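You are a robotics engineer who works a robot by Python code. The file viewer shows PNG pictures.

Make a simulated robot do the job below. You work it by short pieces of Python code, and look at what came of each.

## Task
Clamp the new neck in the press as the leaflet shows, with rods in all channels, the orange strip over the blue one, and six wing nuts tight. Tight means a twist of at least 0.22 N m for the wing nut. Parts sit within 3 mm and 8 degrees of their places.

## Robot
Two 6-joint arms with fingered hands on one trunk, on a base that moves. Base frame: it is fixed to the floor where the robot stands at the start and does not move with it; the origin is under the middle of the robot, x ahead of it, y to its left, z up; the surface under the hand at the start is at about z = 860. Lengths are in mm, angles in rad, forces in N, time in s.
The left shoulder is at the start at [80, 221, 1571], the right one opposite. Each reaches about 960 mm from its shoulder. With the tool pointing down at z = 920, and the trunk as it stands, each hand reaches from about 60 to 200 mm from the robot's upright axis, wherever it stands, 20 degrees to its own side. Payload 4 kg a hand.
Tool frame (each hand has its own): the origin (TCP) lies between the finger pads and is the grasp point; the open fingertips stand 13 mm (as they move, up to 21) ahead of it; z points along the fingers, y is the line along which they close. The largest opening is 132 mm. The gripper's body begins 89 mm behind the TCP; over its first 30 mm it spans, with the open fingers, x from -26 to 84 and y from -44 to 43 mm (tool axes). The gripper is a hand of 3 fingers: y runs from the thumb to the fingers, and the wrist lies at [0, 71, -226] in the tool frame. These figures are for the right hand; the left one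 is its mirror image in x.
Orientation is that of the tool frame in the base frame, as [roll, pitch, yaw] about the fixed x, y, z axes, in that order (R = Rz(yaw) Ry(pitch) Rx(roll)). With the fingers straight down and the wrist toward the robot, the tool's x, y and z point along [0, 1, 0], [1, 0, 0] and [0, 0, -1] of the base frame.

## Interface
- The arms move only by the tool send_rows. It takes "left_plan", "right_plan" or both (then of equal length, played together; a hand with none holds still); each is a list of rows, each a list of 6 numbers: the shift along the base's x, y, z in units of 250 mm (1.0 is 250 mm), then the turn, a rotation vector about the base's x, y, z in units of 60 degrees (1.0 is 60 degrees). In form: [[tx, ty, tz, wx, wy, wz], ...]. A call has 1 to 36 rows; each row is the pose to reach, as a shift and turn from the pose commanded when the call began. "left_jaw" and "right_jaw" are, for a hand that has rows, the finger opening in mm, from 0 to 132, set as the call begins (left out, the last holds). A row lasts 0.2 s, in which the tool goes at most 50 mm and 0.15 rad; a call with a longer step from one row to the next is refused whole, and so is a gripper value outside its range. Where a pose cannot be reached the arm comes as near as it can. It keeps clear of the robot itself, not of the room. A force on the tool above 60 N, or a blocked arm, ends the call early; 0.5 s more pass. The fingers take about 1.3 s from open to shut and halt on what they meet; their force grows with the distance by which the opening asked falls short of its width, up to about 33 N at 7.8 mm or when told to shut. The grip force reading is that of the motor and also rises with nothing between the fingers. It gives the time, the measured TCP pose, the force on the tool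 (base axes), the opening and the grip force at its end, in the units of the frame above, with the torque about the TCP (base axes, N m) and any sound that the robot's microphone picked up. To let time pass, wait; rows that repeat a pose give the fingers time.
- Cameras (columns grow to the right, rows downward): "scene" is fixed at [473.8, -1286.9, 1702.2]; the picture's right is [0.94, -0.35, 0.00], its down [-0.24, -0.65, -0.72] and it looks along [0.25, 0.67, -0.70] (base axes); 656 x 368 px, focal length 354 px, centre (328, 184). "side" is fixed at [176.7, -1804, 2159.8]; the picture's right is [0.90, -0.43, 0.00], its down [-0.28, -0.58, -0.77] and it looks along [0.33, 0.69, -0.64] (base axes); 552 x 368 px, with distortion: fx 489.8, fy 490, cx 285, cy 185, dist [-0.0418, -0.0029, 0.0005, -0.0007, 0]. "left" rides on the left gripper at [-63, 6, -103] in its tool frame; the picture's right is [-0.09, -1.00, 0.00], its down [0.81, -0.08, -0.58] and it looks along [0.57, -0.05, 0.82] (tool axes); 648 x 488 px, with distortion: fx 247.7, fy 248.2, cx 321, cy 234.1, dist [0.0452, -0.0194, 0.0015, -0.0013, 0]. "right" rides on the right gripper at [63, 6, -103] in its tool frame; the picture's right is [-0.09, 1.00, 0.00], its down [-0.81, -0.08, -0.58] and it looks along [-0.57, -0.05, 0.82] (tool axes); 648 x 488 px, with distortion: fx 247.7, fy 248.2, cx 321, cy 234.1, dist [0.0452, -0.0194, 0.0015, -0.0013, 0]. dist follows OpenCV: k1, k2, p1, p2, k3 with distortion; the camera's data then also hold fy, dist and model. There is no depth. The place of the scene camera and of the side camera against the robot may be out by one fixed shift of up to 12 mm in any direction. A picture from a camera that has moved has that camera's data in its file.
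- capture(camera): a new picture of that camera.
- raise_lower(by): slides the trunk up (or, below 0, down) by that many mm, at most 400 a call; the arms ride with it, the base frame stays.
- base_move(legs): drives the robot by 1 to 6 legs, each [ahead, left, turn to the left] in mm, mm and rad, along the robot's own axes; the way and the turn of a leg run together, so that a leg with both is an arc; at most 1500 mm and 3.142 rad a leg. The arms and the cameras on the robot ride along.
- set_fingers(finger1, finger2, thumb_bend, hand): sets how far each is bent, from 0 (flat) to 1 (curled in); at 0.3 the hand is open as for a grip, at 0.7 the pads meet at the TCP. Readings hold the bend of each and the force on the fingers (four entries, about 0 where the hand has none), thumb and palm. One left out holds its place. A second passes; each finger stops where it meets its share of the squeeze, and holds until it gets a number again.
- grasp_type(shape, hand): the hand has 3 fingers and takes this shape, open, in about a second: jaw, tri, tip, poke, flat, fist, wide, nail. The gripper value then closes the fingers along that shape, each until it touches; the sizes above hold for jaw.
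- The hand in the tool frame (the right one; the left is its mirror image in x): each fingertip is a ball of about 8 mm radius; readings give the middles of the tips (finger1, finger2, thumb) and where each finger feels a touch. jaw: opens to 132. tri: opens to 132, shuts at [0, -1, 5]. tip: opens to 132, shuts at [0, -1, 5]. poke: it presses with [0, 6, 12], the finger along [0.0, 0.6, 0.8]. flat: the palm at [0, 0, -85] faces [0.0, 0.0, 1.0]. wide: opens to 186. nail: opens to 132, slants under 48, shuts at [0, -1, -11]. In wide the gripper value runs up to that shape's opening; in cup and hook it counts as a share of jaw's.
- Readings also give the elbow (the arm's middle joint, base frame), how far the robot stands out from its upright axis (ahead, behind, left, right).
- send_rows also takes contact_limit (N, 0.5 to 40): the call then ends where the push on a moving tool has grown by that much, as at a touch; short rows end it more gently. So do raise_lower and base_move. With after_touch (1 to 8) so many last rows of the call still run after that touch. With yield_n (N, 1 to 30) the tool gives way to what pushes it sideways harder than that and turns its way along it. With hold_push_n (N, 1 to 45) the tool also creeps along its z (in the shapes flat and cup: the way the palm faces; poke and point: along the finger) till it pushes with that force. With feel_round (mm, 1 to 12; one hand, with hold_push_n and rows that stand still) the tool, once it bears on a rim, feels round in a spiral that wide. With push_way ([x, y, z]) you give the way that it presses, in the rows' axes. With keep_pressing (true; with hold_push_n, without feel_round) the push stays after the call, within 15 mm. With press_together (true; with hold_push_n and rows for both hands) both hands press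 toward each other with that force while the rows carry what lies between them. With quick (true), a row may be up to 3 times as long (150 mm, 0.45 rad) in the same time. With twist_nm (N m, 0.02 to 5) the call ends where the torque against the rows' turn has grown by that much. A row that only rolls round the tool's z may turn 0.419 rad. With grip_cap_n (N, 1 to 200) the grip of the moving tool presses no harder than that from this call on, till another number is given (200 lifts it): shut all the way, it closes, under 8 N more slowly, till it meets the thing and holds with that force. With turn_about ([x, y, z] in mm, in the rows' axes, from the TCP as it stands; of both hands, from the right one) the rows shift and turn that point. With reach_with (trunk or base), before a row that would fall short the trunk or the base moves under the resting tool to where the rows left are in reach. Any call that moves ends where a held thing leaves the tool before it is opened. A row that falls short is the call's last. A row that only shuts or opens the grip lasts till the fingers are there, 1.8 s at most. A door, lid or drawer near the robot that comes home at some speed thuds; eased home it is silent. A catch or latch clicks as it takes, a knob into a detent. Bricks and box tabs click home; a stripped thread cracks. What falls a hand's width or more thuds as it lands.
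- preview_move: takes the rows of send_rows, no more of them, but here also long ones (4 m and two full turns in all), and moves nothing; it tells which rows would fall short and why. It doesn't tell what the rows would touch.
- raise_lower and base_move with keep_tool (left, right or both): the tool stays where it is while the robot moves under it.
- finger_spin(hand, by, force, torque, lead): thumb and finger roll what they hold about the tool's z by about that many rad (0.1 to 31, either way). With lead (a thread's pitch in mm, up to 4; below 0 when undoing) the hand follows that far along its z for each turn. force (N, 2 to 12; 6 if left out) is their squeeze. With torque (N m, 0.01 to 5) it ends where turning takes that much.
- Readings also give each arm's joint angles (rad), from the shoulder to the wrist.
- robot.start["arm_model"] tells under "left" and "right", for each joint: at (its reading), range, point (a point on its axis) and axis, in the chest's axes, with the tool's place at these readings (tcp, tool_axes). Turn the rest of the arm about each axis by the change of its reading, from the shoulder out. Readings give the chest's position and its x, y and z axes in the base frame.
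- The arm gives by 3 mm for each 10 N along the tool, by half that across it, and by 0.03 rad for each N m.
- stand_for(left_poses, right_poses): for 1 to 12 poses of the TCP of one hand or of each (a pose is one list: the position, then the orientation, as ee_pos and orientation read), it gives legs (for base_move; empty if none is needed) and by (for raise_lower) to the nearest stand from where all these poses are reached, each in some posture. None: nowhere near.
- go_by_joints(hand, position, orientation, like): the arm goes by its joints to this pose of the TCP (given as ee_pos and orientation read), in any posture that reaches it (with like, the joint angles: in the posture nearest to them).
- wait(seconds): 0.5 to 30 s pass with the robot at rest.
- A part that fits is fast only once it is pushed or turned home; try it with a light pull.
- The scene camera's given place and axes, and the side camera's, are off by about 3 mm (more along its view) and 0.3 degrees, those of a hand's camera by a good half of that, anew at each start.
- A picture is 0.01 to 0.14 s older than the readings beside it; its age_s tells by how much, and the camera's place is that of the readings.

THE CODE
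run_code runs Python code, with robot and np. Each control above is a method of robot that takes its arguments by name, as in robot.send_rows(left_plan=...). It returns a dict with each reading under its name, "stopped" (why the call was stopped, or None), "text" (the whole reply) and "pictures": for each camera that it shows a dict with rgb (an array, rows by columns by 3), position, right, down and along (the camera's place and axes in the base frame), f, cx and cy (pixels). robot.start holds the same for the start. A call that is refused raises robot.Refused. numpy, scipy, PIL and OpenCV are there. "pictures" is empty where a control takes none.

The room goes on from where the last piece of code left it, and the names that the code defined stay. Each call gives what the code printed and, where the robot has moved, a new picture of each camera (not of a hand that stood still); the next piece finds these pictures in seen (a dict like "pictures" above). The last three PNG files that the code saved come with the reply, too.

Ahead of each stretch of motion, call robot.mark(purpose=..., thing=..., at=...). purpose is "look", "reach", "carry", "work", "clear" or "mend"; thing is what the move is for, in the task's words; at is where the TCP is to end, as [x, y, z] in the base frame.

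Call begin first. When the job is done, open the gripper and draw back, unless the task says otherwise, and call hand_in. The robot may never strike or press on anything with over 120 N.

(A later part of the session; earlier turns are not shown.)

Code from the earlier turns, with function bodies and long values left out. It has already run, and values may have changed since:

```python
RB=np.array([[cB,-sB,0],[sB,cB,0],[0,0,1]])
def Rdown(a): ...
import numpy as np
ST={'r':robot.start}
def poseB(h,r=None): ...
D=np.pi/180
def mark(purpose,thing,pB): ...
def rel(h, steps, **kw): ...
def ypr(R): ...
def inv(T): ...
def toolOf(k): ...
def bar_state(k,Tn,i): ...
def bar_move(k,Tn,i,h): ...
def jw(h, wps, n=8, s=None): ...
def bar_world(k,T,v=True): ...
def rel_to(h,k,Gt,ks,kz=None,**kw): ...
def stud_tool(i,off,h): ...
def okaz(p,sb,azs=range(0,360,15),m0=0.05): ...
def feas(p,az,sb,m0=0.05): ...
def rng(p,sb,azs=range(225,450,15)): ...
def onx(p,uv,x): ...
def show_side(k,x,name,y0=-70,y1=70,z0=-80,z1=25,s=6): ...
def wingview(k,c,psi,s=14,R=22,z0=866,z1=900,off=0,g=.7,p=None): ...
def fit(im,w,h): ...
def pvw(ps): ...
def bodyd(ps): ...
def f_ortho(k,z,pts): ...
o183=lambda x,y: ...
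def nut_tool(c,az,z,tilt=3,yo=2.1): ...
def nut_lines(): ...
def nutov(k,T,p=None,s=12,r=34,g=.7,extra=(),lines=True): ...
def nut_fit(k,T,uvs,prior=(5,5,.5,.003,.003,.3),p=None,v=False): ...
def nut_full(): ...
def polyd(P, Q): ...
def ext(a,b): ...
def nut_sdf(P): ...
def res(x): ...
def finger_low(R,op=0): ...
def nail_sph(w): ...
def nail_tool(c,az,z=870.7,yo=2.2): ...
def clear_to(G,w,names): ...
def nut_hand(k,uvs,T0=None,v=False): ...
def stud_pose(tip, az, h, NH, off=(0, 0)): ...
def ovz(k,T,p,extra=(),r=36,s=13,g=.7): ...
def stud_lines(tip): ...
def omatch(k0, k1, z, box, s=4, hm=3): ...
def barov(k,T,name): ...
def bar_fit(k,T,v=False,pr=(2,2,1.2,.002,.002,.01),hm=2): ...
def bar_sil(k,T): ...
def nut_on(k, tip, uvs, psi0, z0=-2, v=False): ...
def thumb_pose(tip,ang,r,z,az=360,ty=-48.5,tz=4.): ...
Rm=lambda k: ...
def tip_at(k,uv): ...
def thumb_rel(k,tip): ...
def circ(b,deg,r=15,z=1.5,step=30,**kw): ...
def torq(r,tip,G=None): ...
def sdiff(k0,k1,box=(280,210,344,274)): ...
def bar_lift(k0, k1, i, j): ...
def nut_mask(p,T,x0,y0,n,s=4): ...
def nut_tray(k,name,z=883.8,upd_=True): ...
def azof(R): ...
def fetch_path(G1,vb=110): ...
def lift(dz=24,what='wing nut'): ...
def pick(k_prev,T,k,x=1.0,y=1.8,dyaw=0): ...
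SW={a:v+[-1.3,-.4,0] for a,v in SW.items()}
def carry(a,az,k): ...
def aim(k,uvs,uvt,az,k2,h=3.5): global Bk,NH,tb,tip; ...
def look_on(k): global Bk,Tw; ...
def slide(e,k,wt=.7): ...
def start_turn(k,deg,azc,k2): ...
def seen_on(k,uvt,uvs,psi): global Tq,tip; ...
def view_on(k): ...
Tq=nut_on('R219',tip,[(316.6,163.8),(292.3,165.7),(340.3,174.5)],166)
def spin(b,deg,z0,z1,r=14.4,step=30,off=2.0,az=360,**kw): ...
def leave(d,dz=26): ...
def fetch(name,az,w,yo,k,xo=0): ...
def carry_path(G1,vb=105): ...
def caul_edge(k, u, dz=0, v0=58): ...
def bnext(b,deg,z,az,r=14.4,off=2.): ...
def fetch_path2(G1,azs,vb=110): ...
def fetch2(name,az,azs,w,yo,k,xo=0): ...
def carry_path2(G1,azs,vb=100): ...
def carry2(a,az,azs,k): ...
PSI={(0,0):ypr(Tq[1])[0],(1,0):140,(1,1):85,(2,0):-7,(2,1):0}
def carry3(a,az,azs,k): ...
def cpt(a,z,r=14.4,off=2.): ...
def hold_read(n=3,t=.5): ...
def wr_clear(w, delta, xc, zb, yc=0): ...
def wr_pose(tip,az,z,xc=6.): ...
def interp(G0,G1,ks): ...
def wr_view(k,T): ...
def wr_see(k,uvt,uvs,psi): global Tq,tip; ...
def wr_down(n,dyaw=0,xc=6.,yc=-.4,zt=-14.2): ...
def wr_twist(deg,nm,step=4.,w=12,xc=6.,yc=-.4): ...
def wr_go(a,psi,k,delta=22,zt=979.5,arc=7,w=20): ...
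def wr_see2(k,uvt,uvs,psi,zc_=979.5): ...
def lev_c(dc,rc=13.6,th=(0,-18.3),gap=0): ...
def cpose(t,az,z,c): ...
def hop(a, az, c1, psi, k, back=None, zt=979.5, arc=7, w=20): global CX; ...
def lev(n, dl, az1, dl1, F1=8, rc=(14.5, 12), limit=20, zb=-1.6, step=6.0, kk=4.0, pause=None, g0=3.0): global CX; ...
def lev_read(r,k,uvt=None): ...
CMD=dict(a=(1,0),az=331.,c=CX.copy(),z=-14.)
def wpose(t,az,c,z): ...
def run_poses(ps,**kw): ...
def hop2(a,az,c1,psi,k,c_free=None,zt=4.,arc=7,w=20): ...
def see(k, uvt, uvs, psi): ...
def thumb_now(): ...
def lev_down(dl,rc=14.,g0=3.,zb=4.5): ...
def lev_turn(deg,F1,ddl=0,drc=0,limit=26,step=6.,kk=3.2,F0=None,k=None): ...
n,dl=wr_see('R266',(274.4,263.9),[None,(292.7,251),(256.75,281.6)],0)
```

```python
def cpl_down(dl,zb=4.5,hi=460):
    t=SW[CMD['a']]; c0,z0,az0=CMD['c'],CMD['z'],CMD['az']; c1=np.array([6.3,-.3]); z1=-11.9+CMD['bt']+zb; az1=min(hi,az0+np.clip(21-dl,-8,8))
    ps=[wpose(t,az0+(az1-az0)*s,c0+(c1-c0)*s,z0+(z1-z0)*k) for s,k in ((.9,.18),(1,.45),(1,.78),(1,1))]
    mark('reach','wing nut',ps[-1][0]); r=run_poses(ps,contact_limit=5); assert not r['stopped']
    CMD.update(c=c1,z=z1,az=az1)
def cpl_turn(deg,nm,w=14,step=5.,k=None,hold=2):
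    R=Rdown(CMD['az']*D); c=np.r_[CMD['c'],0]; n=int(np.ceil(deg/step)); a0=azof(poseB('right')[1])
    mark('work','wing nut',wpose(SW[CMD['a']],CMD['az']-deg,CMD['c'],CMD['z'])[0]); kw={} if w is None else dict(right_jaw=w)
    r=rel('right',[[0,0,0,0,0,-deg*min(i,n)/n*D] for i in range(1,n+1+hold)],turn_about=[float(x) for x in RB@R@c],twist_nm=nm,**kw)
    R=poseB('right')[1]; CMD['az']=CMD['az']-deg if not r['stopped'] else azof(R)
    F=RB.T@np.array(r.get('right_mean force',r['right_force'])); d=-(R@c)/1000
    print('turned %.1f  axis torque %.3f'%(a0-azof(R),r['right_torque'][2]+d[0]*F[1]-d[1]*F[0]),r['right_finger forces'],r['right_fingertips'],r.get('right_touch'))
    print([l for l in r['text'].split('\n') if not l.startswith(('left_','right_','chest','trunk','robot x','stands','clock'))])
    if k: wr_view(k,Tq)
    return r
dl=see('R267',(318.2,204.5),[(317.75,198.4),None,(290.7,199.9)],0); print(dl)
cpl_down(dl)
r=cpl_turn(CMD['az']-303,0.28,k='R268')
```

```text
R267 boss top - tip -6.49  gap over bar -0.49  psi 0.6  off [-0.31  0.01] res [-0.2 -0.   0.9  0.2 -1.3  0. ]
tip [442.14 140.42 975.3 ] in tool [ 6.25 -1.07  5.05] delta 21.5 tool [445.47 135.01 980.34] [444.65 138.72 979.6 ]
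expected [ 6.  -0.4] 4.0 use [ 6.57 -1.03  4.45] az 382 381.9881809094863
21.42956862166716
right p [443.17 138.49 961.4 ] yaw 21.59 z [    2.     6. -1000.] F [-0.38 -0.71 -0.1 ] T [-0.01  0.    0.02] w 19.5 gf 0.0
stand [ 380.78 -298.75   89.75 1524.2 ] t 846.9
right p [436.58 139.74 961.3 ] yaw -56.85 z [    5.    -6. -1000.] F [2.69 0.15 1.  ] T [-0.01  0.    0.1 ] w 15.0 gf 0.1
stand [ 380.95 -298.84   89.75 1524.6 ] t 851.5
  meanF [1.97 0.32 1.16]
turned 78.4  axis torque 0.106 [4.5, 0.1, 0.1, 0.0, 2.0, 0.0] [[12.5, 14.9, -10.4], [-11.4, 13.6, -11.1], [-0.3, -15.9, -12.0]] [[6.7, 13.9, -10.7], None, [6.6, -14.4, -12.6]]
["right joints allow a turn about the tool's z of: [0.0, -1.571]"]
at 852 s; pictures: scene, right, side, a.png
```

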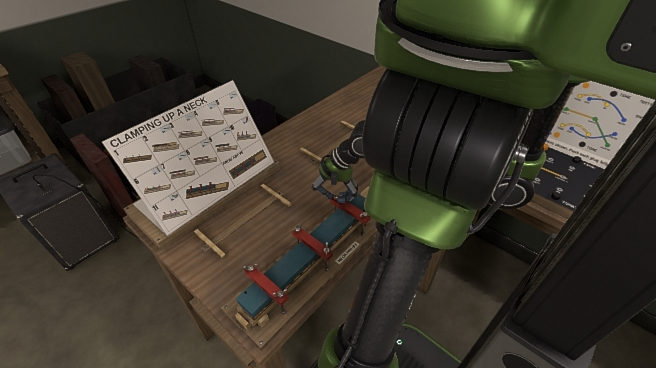

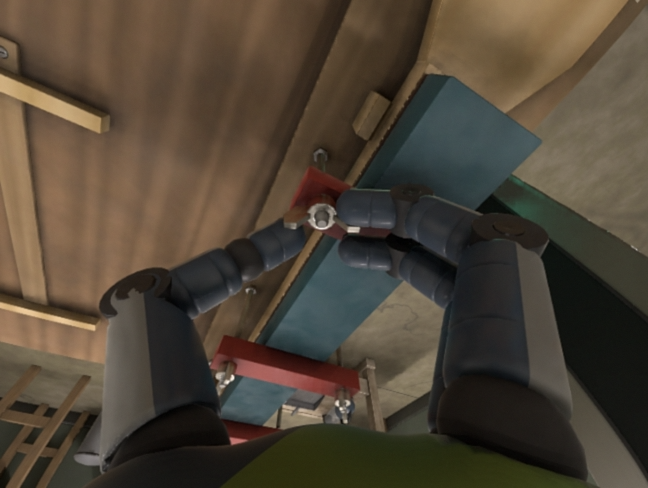

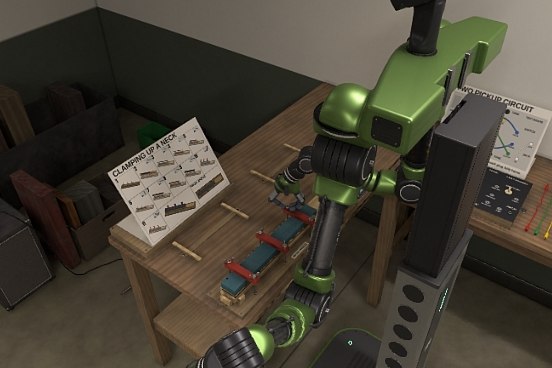

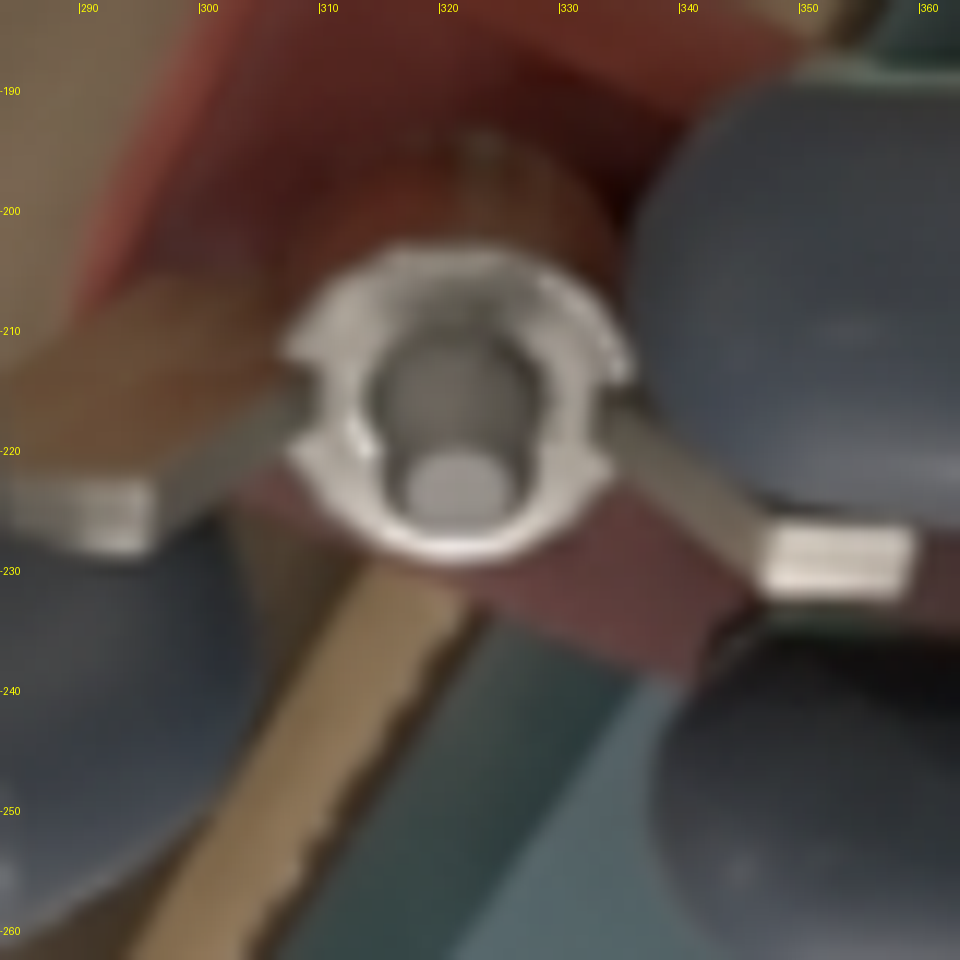

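```python
n,dl=wr_see('R268',(321.6,223.4),[(321.2,216),(353,229),(289.8,225.4)],-65); PSI[(2,1)]=ypr(Tq[1])[0]
hop2((2,0),394,lev_c(41,14,(0,-24.5),gap=5)[0],-7,'R269',w=31,zt=9.)
```

```text
R268 boss top - tip -6.00  gap over bar 0.00  psi -66.7  off [-0.02  0.05] res [ 0.5  0.6 -0.1 -0.3 -0.3 -0.3 -0.1  0.2]
tip [443.31 142.47 975.3 ] in tool [  7.79   0.73 -15.04] delta 9.7 tool [436.46 138.76 960.24] [436.58 139.74 961.3 ]
right 13 rows: joint margin 0.03, stretch left 250, leaflet gap 241, arm lowest z 1078, max dq 0.14
right p [446.22  42.09 983.4 ] yaw 33.96 z [    0.    11. -1000.] F [ 1.06 -0.34 -0.4 ] T [-0.02 -0.01  0.01] w 31.8 gf 0.1
stand [ 380.37 -298.87   89.75 1524.6 ] t 855.2
None [[12.3, 24.3, -10.8], [-11.8, 23.0, -11.3], [0.4, -25.7, -11.6]]
at 855 s; pictures: scene, right, side, a.png
```

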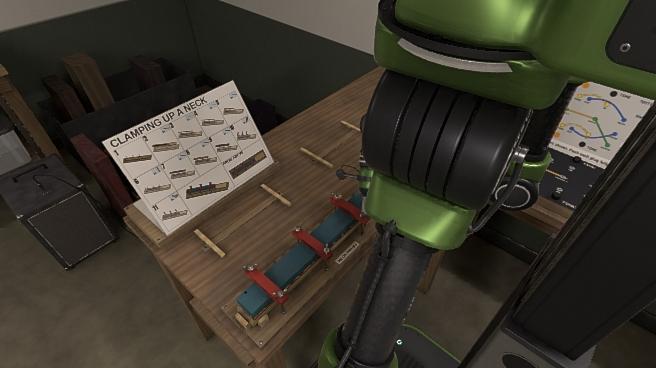

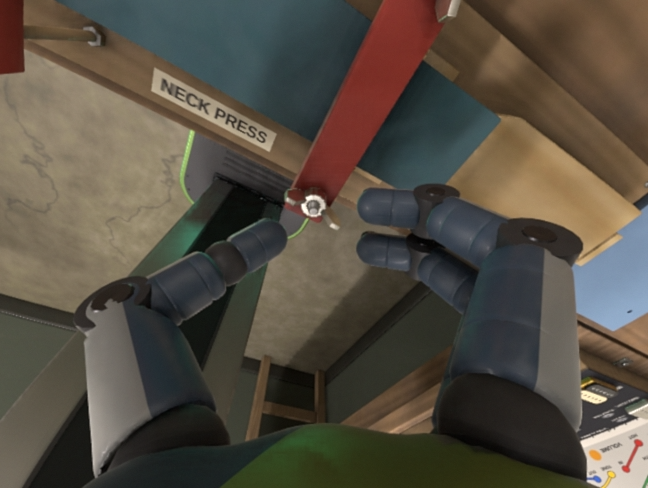

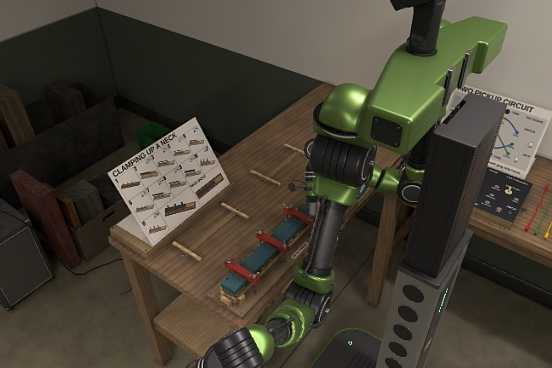

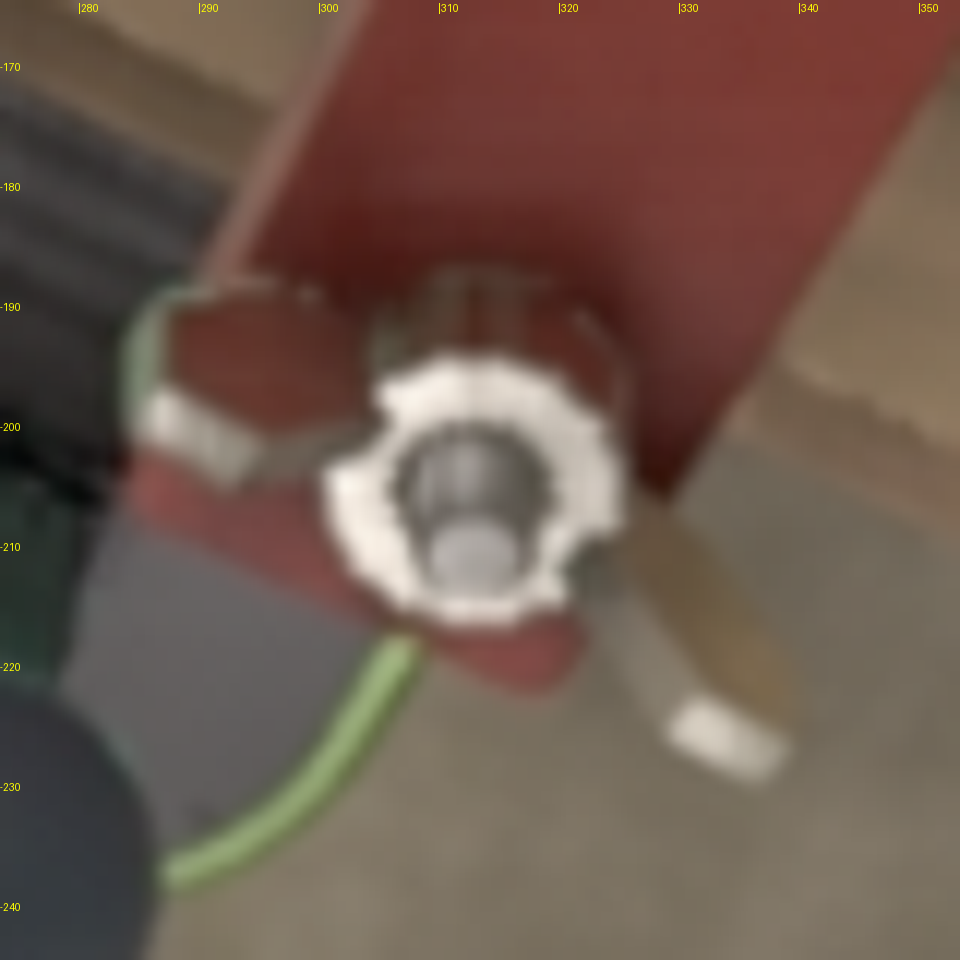

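```python
def lev_turn(deg,F1,ddl=0,drc=0,limit=28,step=6.,F0=None,k=None):
    t=SW[CMD['a']]; az0,dl,rc,g,th=[CMD[x] for x in ('az','dl','rc','gap','th')]; ps=[]; G=lambda F:-(2.2+.4*F); g1=G(F1)
    if g>0: g=G(F0 if F0 is not None else F1*.6); ps.append(wpose(t,az0-1,lev_c(dl,rc,th[:2],g*.45)[0],CMD['z']))
    m=int(np.ceil((deg+ddl*.6)/step))
    for i in range(1,m+1):
        s=i/m; c=lev_c(dl+ddl*s,rc+drc*s,th[:2],g+(g1-g)*s)[0]; ps.append(wpose(t,az0-deg*s,c,CMD['z']))
    tx=pvw(ps); assert 'every row' in tx,tx
    ps+=[ps[-1]]*2; mark('work','wing nut',ps[-1][0]); r=run_poses(ps,contact_limit=limit)
    CMD.update(az=az0-deg,dl=dl+ddl,rc=rc+drc,gap=g1,c=c)
    R=poseB('right')[1]; F=RB.T@np.array(r.get('right_mean force',r['right_force'])); Ft=R.T@F; ca=np.r_[c-Ft[:2]*.28,0]
    d=-(R@ca)/1000; tt=r.get('right_touch'); CMD['last']=(r,R,F)
    print('F in tool',Ft,'|F| %.1f'%np.hypot(*Ft[:2]),'axis torque %.3f'%(r['right_torque'][2]+d[0]*F[1]-d[1]*F[0]),r['right_finger forces'],r['right_fingertips'][2],tt,'axis guess',ca)
    if tt and tt[2] is not None:
        e=R@(np.array(tt[2])-ca)/1000; print(' by touch %.3f r %.1f'%(e[0]*F[1]-e[1]*F[0],np.hypot(*e[:2])*1000))
    print([l for l in r['text'].split('\n') if not l.startswith(('left_','right_','chest','trunk','robot x','stands','clock'))])
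    if k: wr_view(k,Tq)
    return r
def after(k,uvt,uvs,psi):
    n,dl=wr_see(k,uvt,uvs,psi); PSI[CMD['a']]=ypr(Tq[1])[0]; r,R,F=CMD['last']
    c=np.array([63,6,-103.]); h=(n[2]+2*CMD['z'])/3; n=c+(n-c)*(h-c[2])/(n[2]-c[2]); d=-(R@np.r_[n[:2],0])/1000; tt=r.get('right_touch')
    o='axis %s  torque F/T %.3f'%(np.round(n,1),r['right_torque'][2]+d[0]*F[1]-d[1]*F[0])
    if tt and tt[2] is not None: e=R@(np.array(tt[2])-n)/1000; o+='  touch %.3f r %.1f'%(e[0]*F[1]-e[1]*F[0],np.hypot(*e[:2])*1000)
    print(o); return dl%180
dl=see('R269',(312.8,210.75),[(312.75,205),(333.9,225.8),(289.75,201)],-7); print(dl)
lev_down(dl,rc=14.5)
r=lev_turn(CMD['az']-310,12,ddl=42,drc=-2,F0=3,k='R270')
```

```text
R269 boss top - tip -5.87  gap over bar 0.13  psi -4.8  off [-0.07 -0.02] res [ 0.5  1.3 -0.1 -0.5 -0.3 -0.6 -0.3 -0.1]
tip [441.63  37.14 975.3 ] in tool [ 1.35 -4.43  7.89] delta 38.7 tool [446.06  38.42 983.2 ] [446.22  42.09 983.4 ]
expected [ 1.68 -4.49] 9.0 use [ 1.1  -4.47  8.33] az 394 393.95959924332794
38.75753999695394
right p [447.87  43.47 963.1 ] yaw 33.96 z [    0.     8. -1000.] F [ 1.52 -0.13 -1.  ] T [-0.02 -0.04 -0.01] w 31.8 gf 0.0
stand [ 380.41 -299.01   89.75 1524.6 ] t 856.6
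right p [460.87  34.49 963.3 ] yaw -49.63 z [    3.     0. -1000.] F [-11.     5.31  -2.  ] T [-0.08 -0.14  0.1 ] w 31.6 gf 0.1
stand [ 378.95 -298.56   89.76 1525.  ] t 861.2
  meanF [-10.96   4.22  -1.65]
F in tool [ -5.62 -10.32   1.62] |F| 11.8 axis torque 0.104 [0.0, 0.0, 0.0, 0.0, 10.6, 0.0] [0.1, -26.4, -11.5] [None, None, [1.8, -19.0, -10.2]] axis guess [-10.38 -18.43   0.  ]
 by touch 0.129 r 12.2
["right joints allow a turn about the tool's z of: [0.0, -1.571]"]
at 861 s; pictures: scene, right, side, a.png
```

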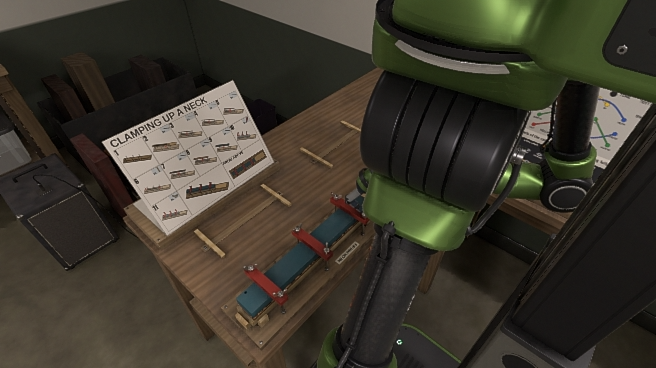

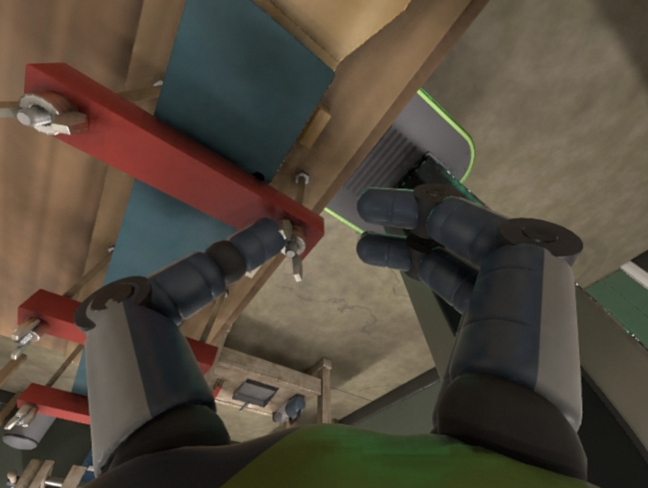

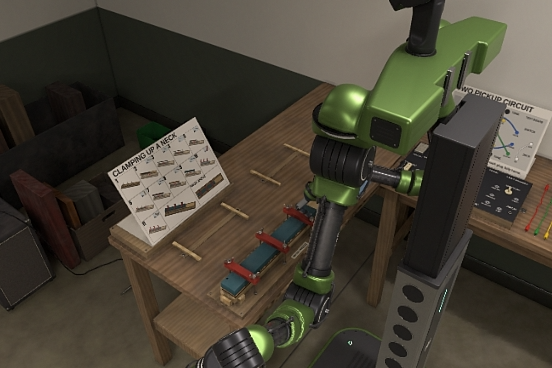

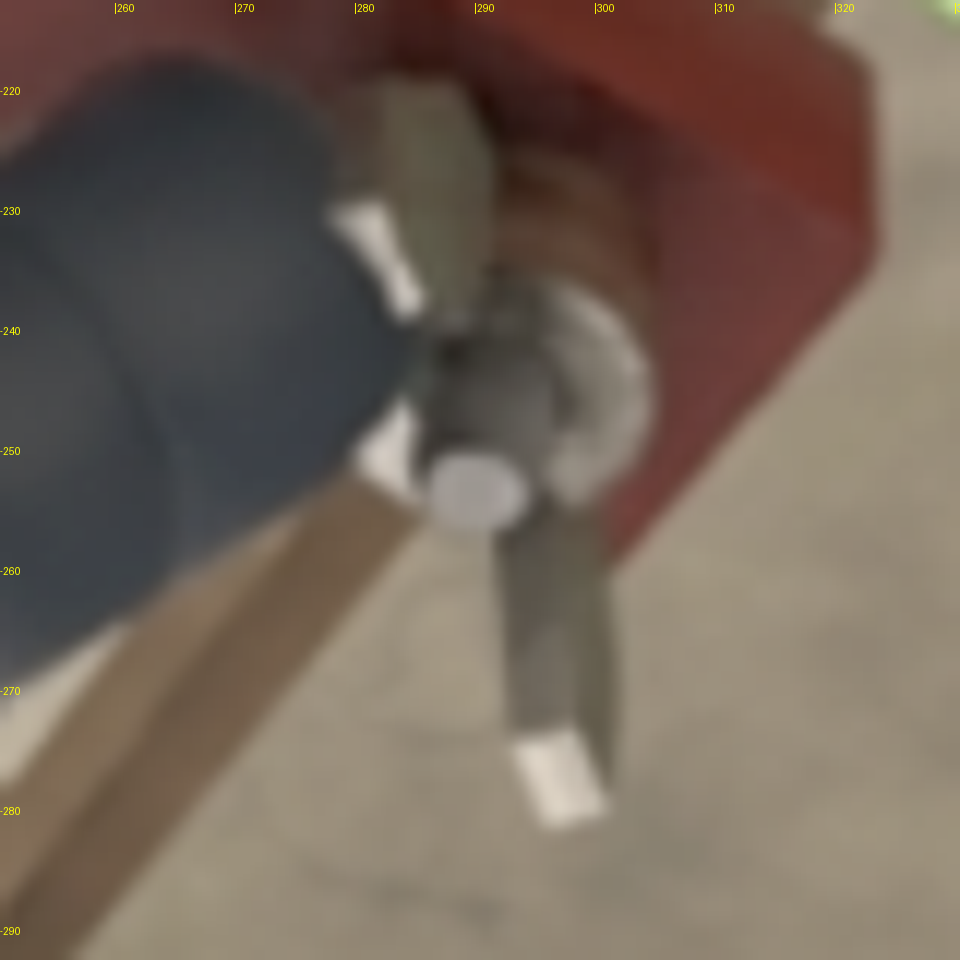

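```python
dl=after('R270',(289.9,253.3),[None,(281.6,234),(297,277.2)],55); print(dl,PSI)
def cfree(dl): return lev_c(dl,14,CMD['th'][:2],3)[0]
hop2((2,1),391,lev_c(98,14.5,(0,-25.5),gap=9)[0],PSI[(2,1)],'R271',c_free=cfree(dl),w=None,zt=5.)
```

```text
R270 boss top - tip -6.18  gap over bar -0.18  psi 46.4  off [ 0.14 -0.15] res [-0.1  0.6 -0.3 -0.6  0.6 -0.6]
tip [443.4   38.96 975.3 ] in tool [ -9.02 -16.08 -12.87] delta 84.0 tool [460.72  32.58 962.47] [460.87  34.49 963.3 ]
axis [ -9.  -16.1 -12.9]  torque F/T 0.102  touch 0.128 r 11.2
83.98656160578525 {(0, 0): np.float64(-31.037960419171792), (1, 0): 35.5, (1, 1): np.float64(0.07389410600292777), (2, 0): np.float64(46.42453742130236), (2, 1): np.float64(-66.74386830466517), (0, 1): np.float64(-36.06037085199894)}
right 12 rows: joint margin 0.05, stretch left 184, leaflet gap 233, arm lowest z 1079, max dq 0.17
right p [440.1  160.98 979.2 ] yaw 31.04 z [    8.     6. -1000.] F [-0.1 -0.4  0.4] T [ 0.01 -0.    0.01] w 31.3 gf 0.2
stand [ 381.13 -298.94   89.75 1524.  ] t 864.4
None [[12.3, 24.3, -10.8], [-11.8, 23.0, -11.3], [0.6, -23.4, -11.6]]
at 864 s; pictures: scene, right, side, a.png
```

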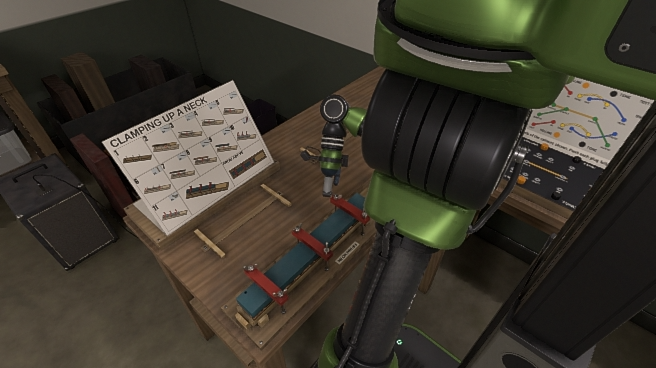

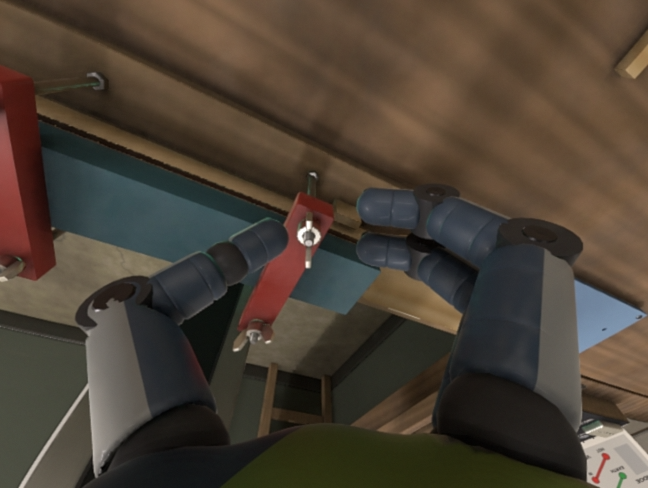

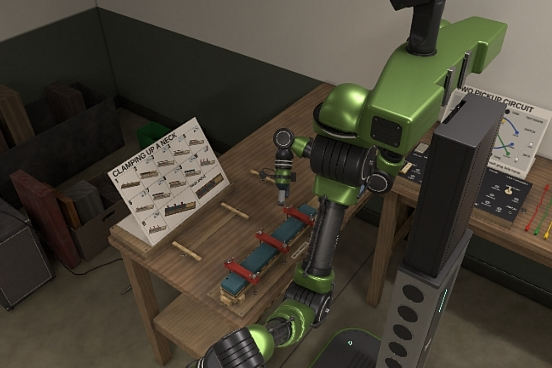

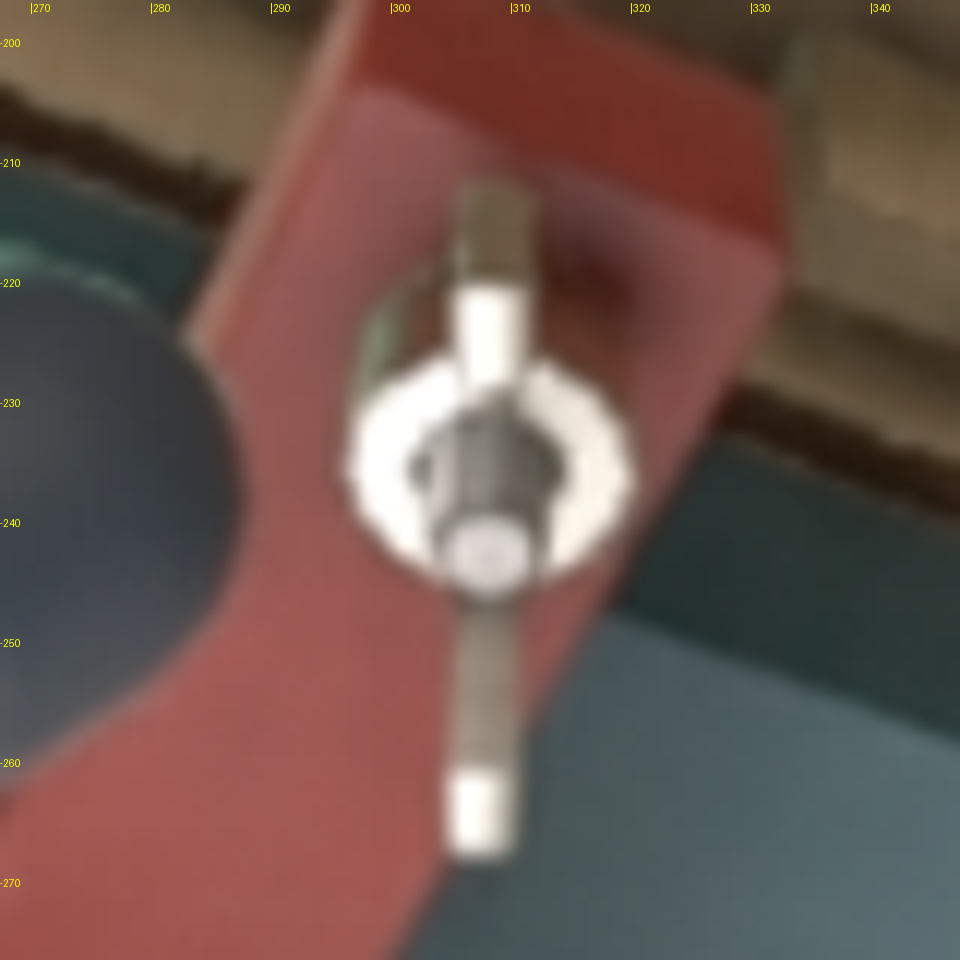

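```python
dl=see('R271',(308.2,242.6),[(308,235.5),(308.2,224.5),(307.3,264)],113); print(dl)
lev_down(dl,rc=14.8)
r=lev_turn(CMD['az']-304,17,ddl=24,drc=-1.5,F0=8,k='R272')
```

```text
R271 boss top - tip -6.33  gap over bar -0.33  psi 112.8  off [-0.23  0.05] res [ 0.8  0.9 -0.2  0.8 -0.1 -1.5 -0.9  0.2]
tip [441.64 141.81 975.3 ] in tool [-17.    -9.03   5.19] delta -81.8 tool [440.57 161.01 980.59] [440.1  160.98 979.2 ]
expected [-16.92  -9.3 ] 5.0 use [-16.66  -8.97   4.73] az 391 391.04036443722083
98.20100336116843
right p [444.49 164.53 959.7 ] yaw 30.98 z [    7.     4. -1000.] F [-0.36 -0.04  0.1 ] T [-0.02 -0.02 -0.03] w 31.3 gf 0.0
stand [ 381.   -298.75   89.75 1524.  ] t 865.9
STOPPED: stopped in row 20 (right hand): the force on the tool changed by as much as was asked; the commanded pose now lies on the row's line, as far along as the tool got
right p [462. 140. 962.] yaw -53.24 z [   11.     2. -1000.] F [-9.81 16.23 -8.  ] T [-0.3  -0.14 -0.03] w 30.2 gf 0.2
stand [ 380.48 -296.55   89.75 1523.7 ] t 870.3
  meanF [-12.04  24.61  -4.13]
F in tool [  5.04 -26.94   4.06] |F| 27.4 axis torque 0.432 [0.0, 0.0, 0.1, 0.0, 18.8, 0.0] [0.5, -22.8, -13.1] [None, None, [-0.2, -16.4, -13.1]] axis guess [-12.88 -22.61   0.  ]
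 by touch 0.369 r 14.0
["right joints allow a turn about the tool's z of: [0.175, -1.571]", "stopped in row 20 (right hand): the force on the tool changed by as much as was asked; the commanded pose now lies on the row's line, as far along as the tool got"]
at 870 s; pictures: scene, right, side, a.png
```

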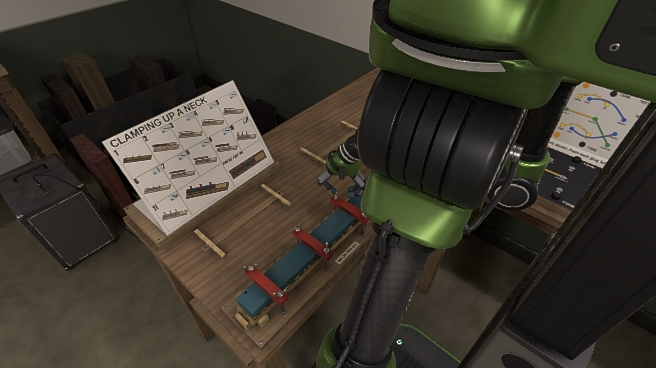

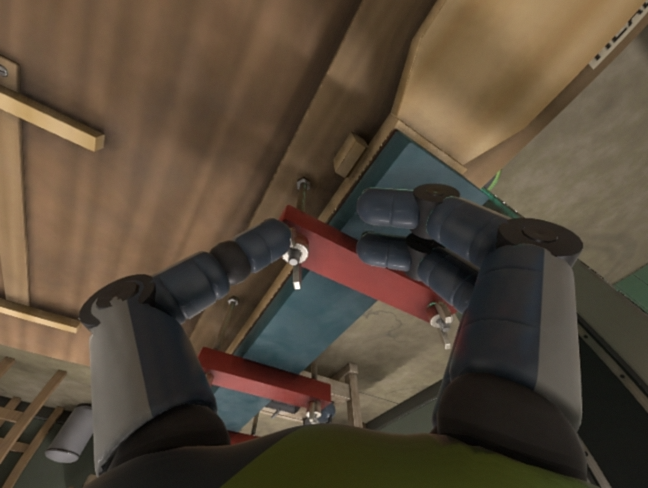

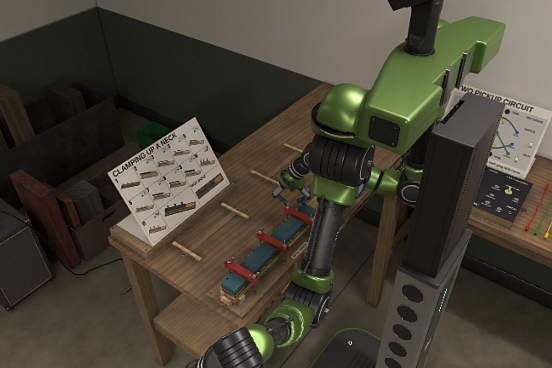

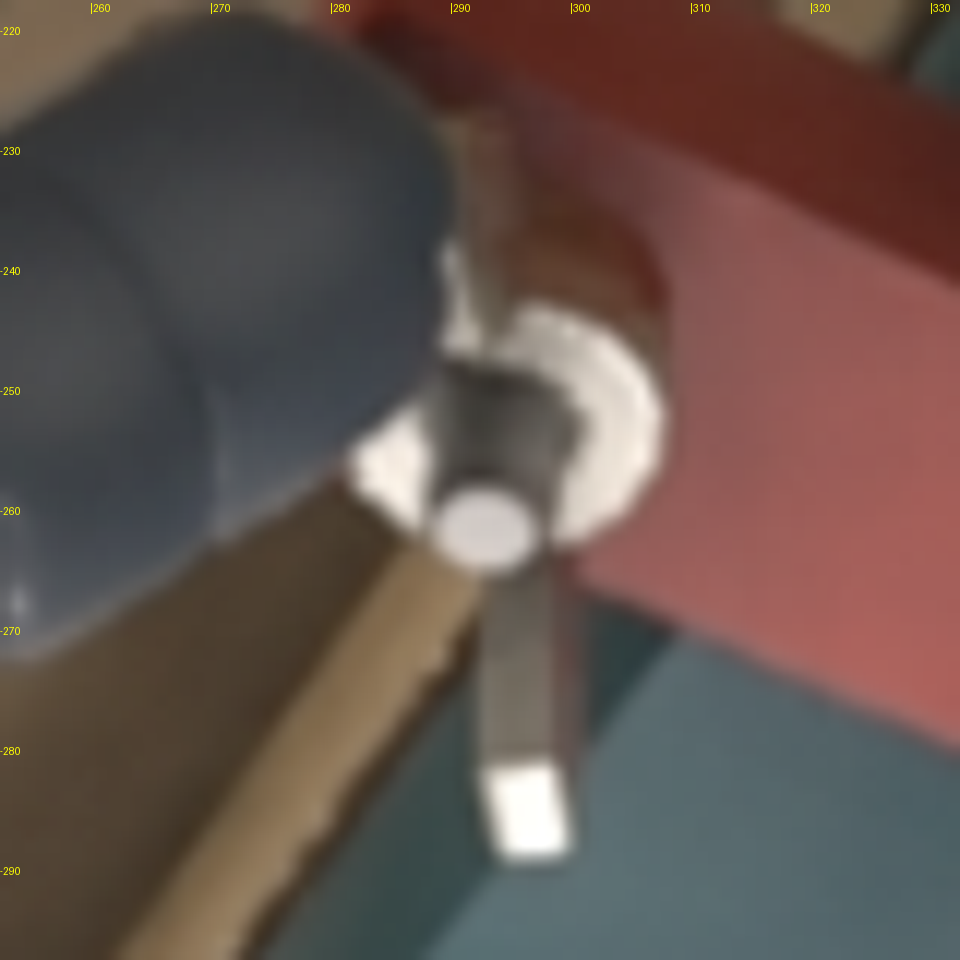

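```python
r0,R0,F0=CMD['last']; CMD['last']=(r0,R0,RB.T@np.array(r0['right_force']))
dl=after('R272',(292.8,261.5),[(293.75,253.6),None,(296.2,284.8)],34); print(dl,PSI)
def resync(k,uvt):
    r0,R,F=CMD['last']; G=toolOf(k); n=inv(G)[0]+inv(G)[1]@tip_at(k,uvt); Ft=R.T@(RB.T@np.array(r0['right_force']))
    CMD.update(c=n[:2]+Ft[:2]*.25,az=azof(R),z=(n[2]+CMD['z'])/2); print(CMD['c'],CMD['az'],CMD['z'])
resync('R272',(292.8,261.5))
hop2((2,0),395,lev_c(-11,13,(0,-24.5),gap=5)[0],PSI[(2,0)],'R273',c_free=cfree(dl),w=None,zt=5.)
```

```text
R272 boss top - tip -6.27  gap over bar -0.27  psi 36.3  off [-0.08  0.03] res [ 0.1 -0.8  0.   0.7 -0.3  0.1]
tip [442.08 142.19 975.3 ] in tool [-13.34 -15.27 -13.96] delta -89.7 tool [462.04 137.92 961.54] [462. 140. 962.]
axis [-13.6 -15.4 -13.6]  torque F/T 0.256  touch 0.252 r 13.5
90.32445465712982 {(0, 0): np.float64(-31.037960419171792), (1, 0): 35.5, (1, 1): np.float64(0.07389410600292777), (2, 0): np.float64(46.42453742130236), (2, 1): np.float64(36.34611324611567), (0, 1): np.float64(-36.06037085199894)}
[-12.89 -20.  ] 306.7561910374921 -13.696844295129143
right 13 rows: joint margin 0.00, stretch left 256, leaflet gap 237, arm lowest z 1078, max dq 0.14
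right p [463.58  33.84 982.5 ] yaw 35.05 z [   -7.     7. -1000.] F [ 0.57 -0.42 -0.6 ] T [ 0.02  0.01 -0.03] w 31.8 gf 0.1
stand [ 380.98 -299.42   89.75 1523.4 ] t 873.5
None [[12.3, 24.3, -10.8], [-11.8, 23.0, -11.3], [0.0, -25.2, -11.4]]
at 873 s; pictures: scene, right, side, a.png
```

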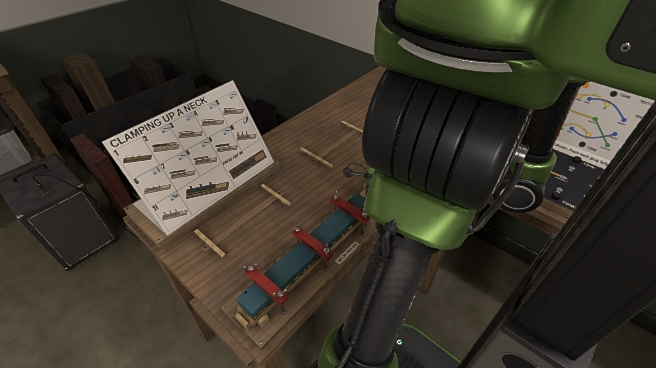

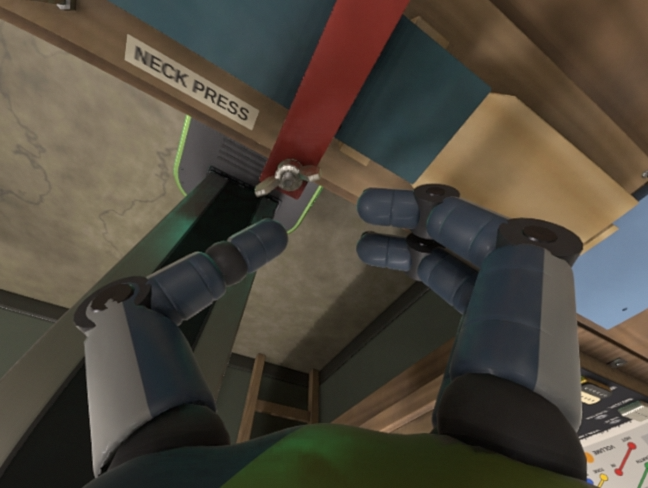

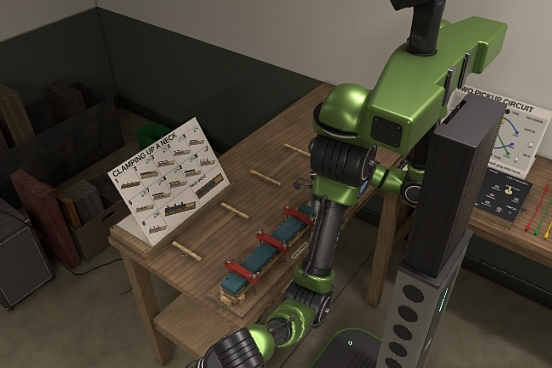

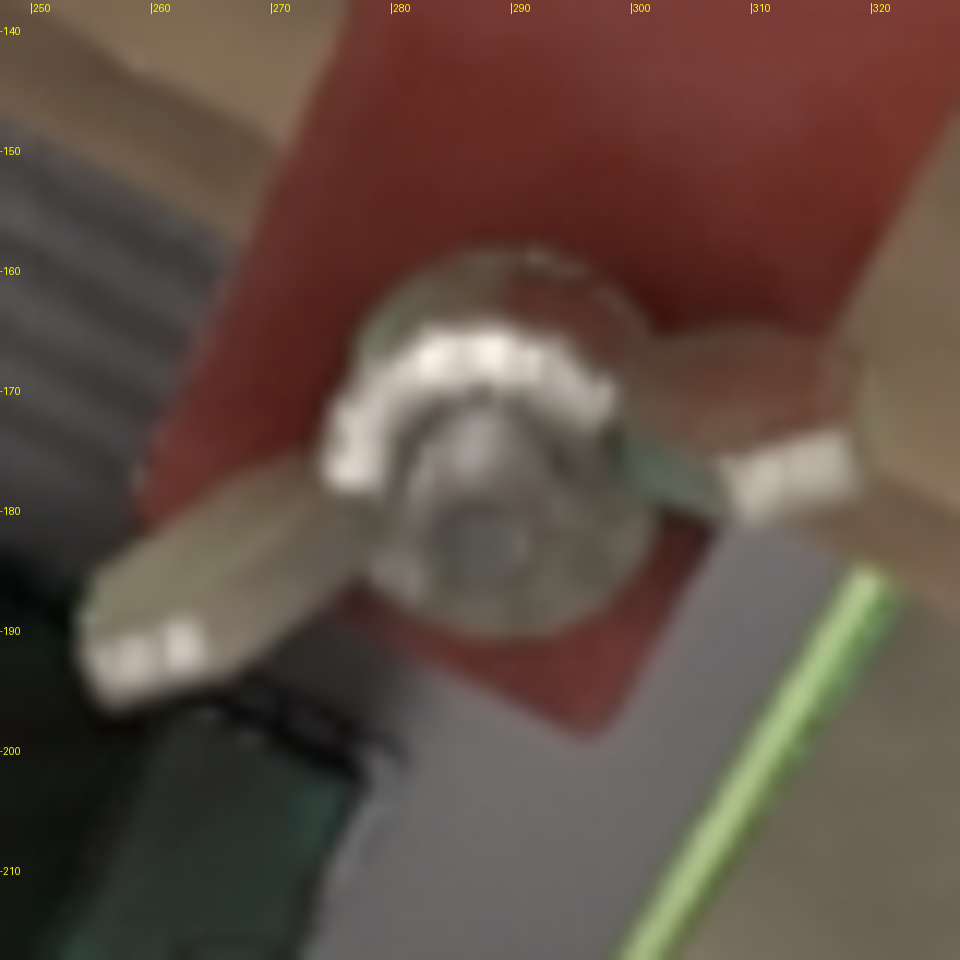

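```python
dl=see('R273',(287.5,182.6),[(288,177.2),(313.2,177.2),(259.7,192.5)],46); print(dl)
lev_down(dl,rc=13.8)
r=lev_turn(45,13,ddl=10,drc=0,F0=9,k='R274',limit=26)
```

```text
R273 boss top - tip -5.32  gap over bar 0.68  psi 46.2  off [-0.41  0.2 ] res [ 0.3  1.5 -0.8  0.   1.1 -0.8 -1.6  0.8]
tip [442.08  38.18 975.3 ] in tool [ 17.96 -14.82   7.95] delta -11.1 tool [464.57  31.92 983.09] [463.58  33.84 982.5 ]
expected [ 16.62 -14.49] 5.0 use [ 18.48 -14.58   6.66] az 395 395.0525311473211
-11.165202258551119
right p [461.45  36.   963.5 ] yaw 35.05 z [   -6.     6. -1000.] F [-0.45 -0.21 -0.6 ] T [0.03 0.04 0.  ] w 31.8 gf 0.1
stand [ 380.98 -299.65   89.75 1523.4 ] t 874.8
right p [451.84  31.6  961.6 ] yaw -9.12 z [    0.     4. -1000.] F [ 1.49 -9.52 -0.8 ] T [ 0.12 -0.03  0.23] w 31.6 gf 0.0
stand [ 380.81 -302.51   89.76 1523.7 ] t 877.4
  meanF [ 0.51 -8.9  -1.09]
F in tool [-8.71  1.91  1.05] |F| 8.9 axis torque 0.135 [0.1, 0.0, 0.1, 0.0, 8.4, 0.1] [0.0, -25.2, -11.4] [None, None, [6.1, -23.5, -11.9]] axis guess [  4.72 -11.98   0.  ]
 by touch 0.098 r 11.6
["right joints allow a turn about the tool's z of: [0.698, -0.873]"]
at 877 s; pictures: scene, right, side, a.png
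```

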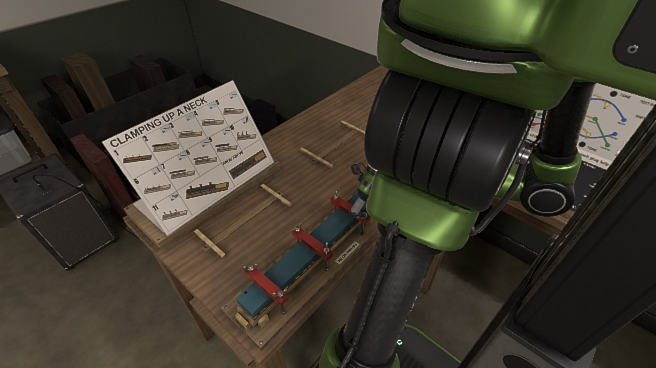

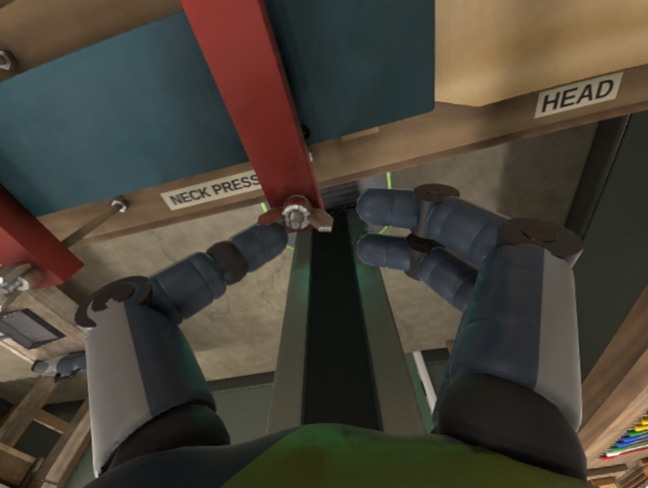

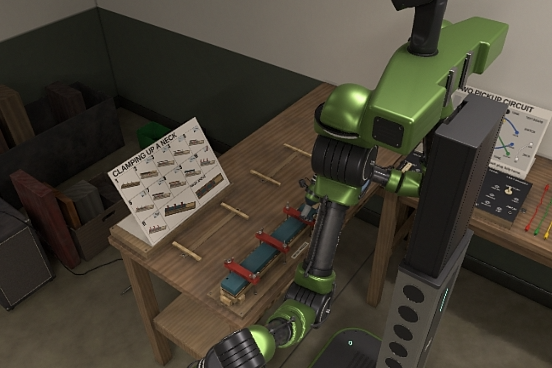

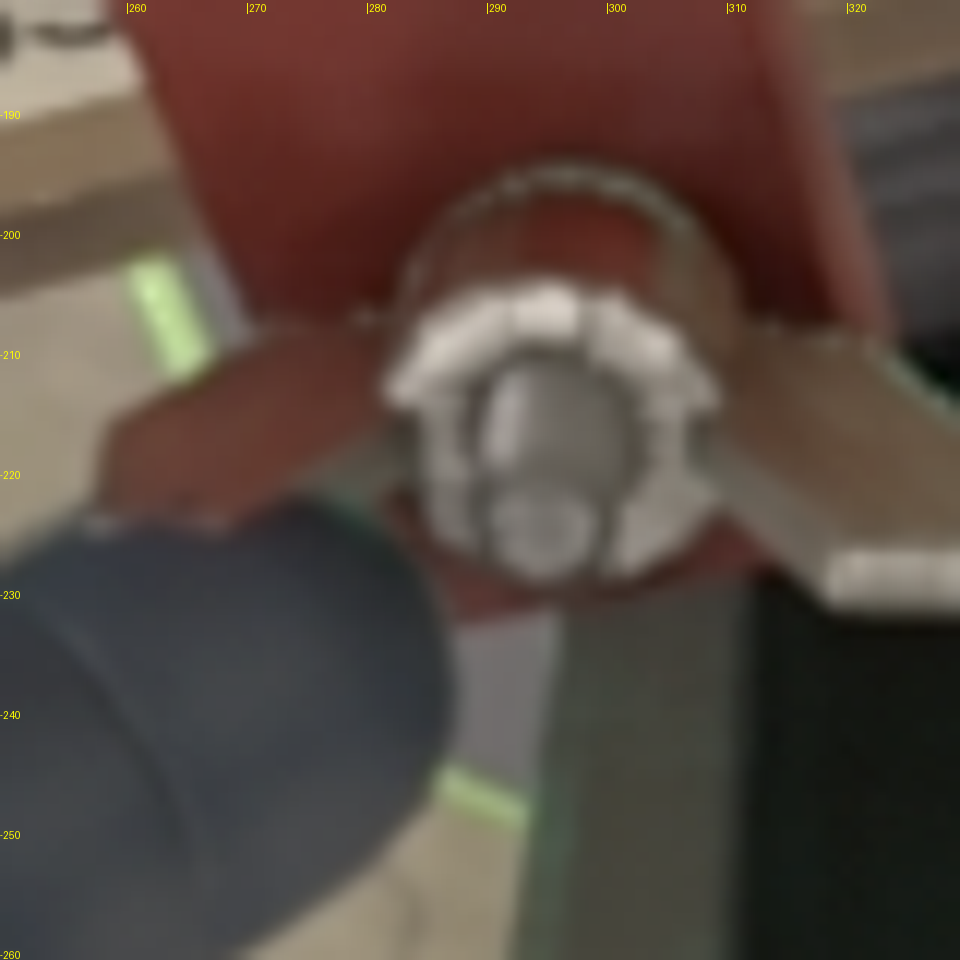

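```python
dl=after('R274',(294.8,224.4),[(296,216.5),(324,228.8),None],-18); print(dl)
r=lev_turn(CMD['az']-309,16,ddl=14,drc=0,k='R275',limit=22)
```

```text
R274 boss top - tip -7.03  gap over bar -1.03  psi -18.8  off [-0.2  -0.05] res [-0.9 -0.3  1.3  0.1 -0.8 -0.2]
tip [443.53  37.77 975.3 ] in tool [  6.75 -11.27 -12.45] delta 9.8 tool [453.61  29.37 962.83] [451.84  31.6  961.6 ]
axis [  6.7 -11.3 -12.3]  torque F/T 0.144  touch 0.107 r 12.2
9.802405268849213
STOPPED: stopped in row 9 (right hand): the force on the tool changed by as much as was asked; the commanded pose now lies on the row's line, as far along as the tool got
right p [446.47  23.02 962.  ] yaw -37.72 z [    7.     5. -1000.] F [-8.52 -9.17  1.6 ] T [ 0.23 -0.03  0.35] w 31.3 gf 0.1
stand [ 381.16 -301.22   89.74 1523.4 ] t 879.7
F in tool [-12.45  -1.13  -1.7 ] |F| 12.5 axis torque 0.208 [0.0, 0.0, 0.0, 0.0, 11.6, 0.0] [0.0, -24.5, -11.1] [None, None, [6.2, -29.0, -14.8]] axis guess [  1.2  -11.25   0.  ]
 by touch 0.227 r 18.4
["right joints allow a turn about the tool's z of: [0.175, -1.396]", "stopped in row 9 (right hand): the force on the tool changed by as much as was asked; the commanded pose now lies on the row's line, as far along as the tool got"]
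at 880 s; pictures: scene, right, side, a.png
```

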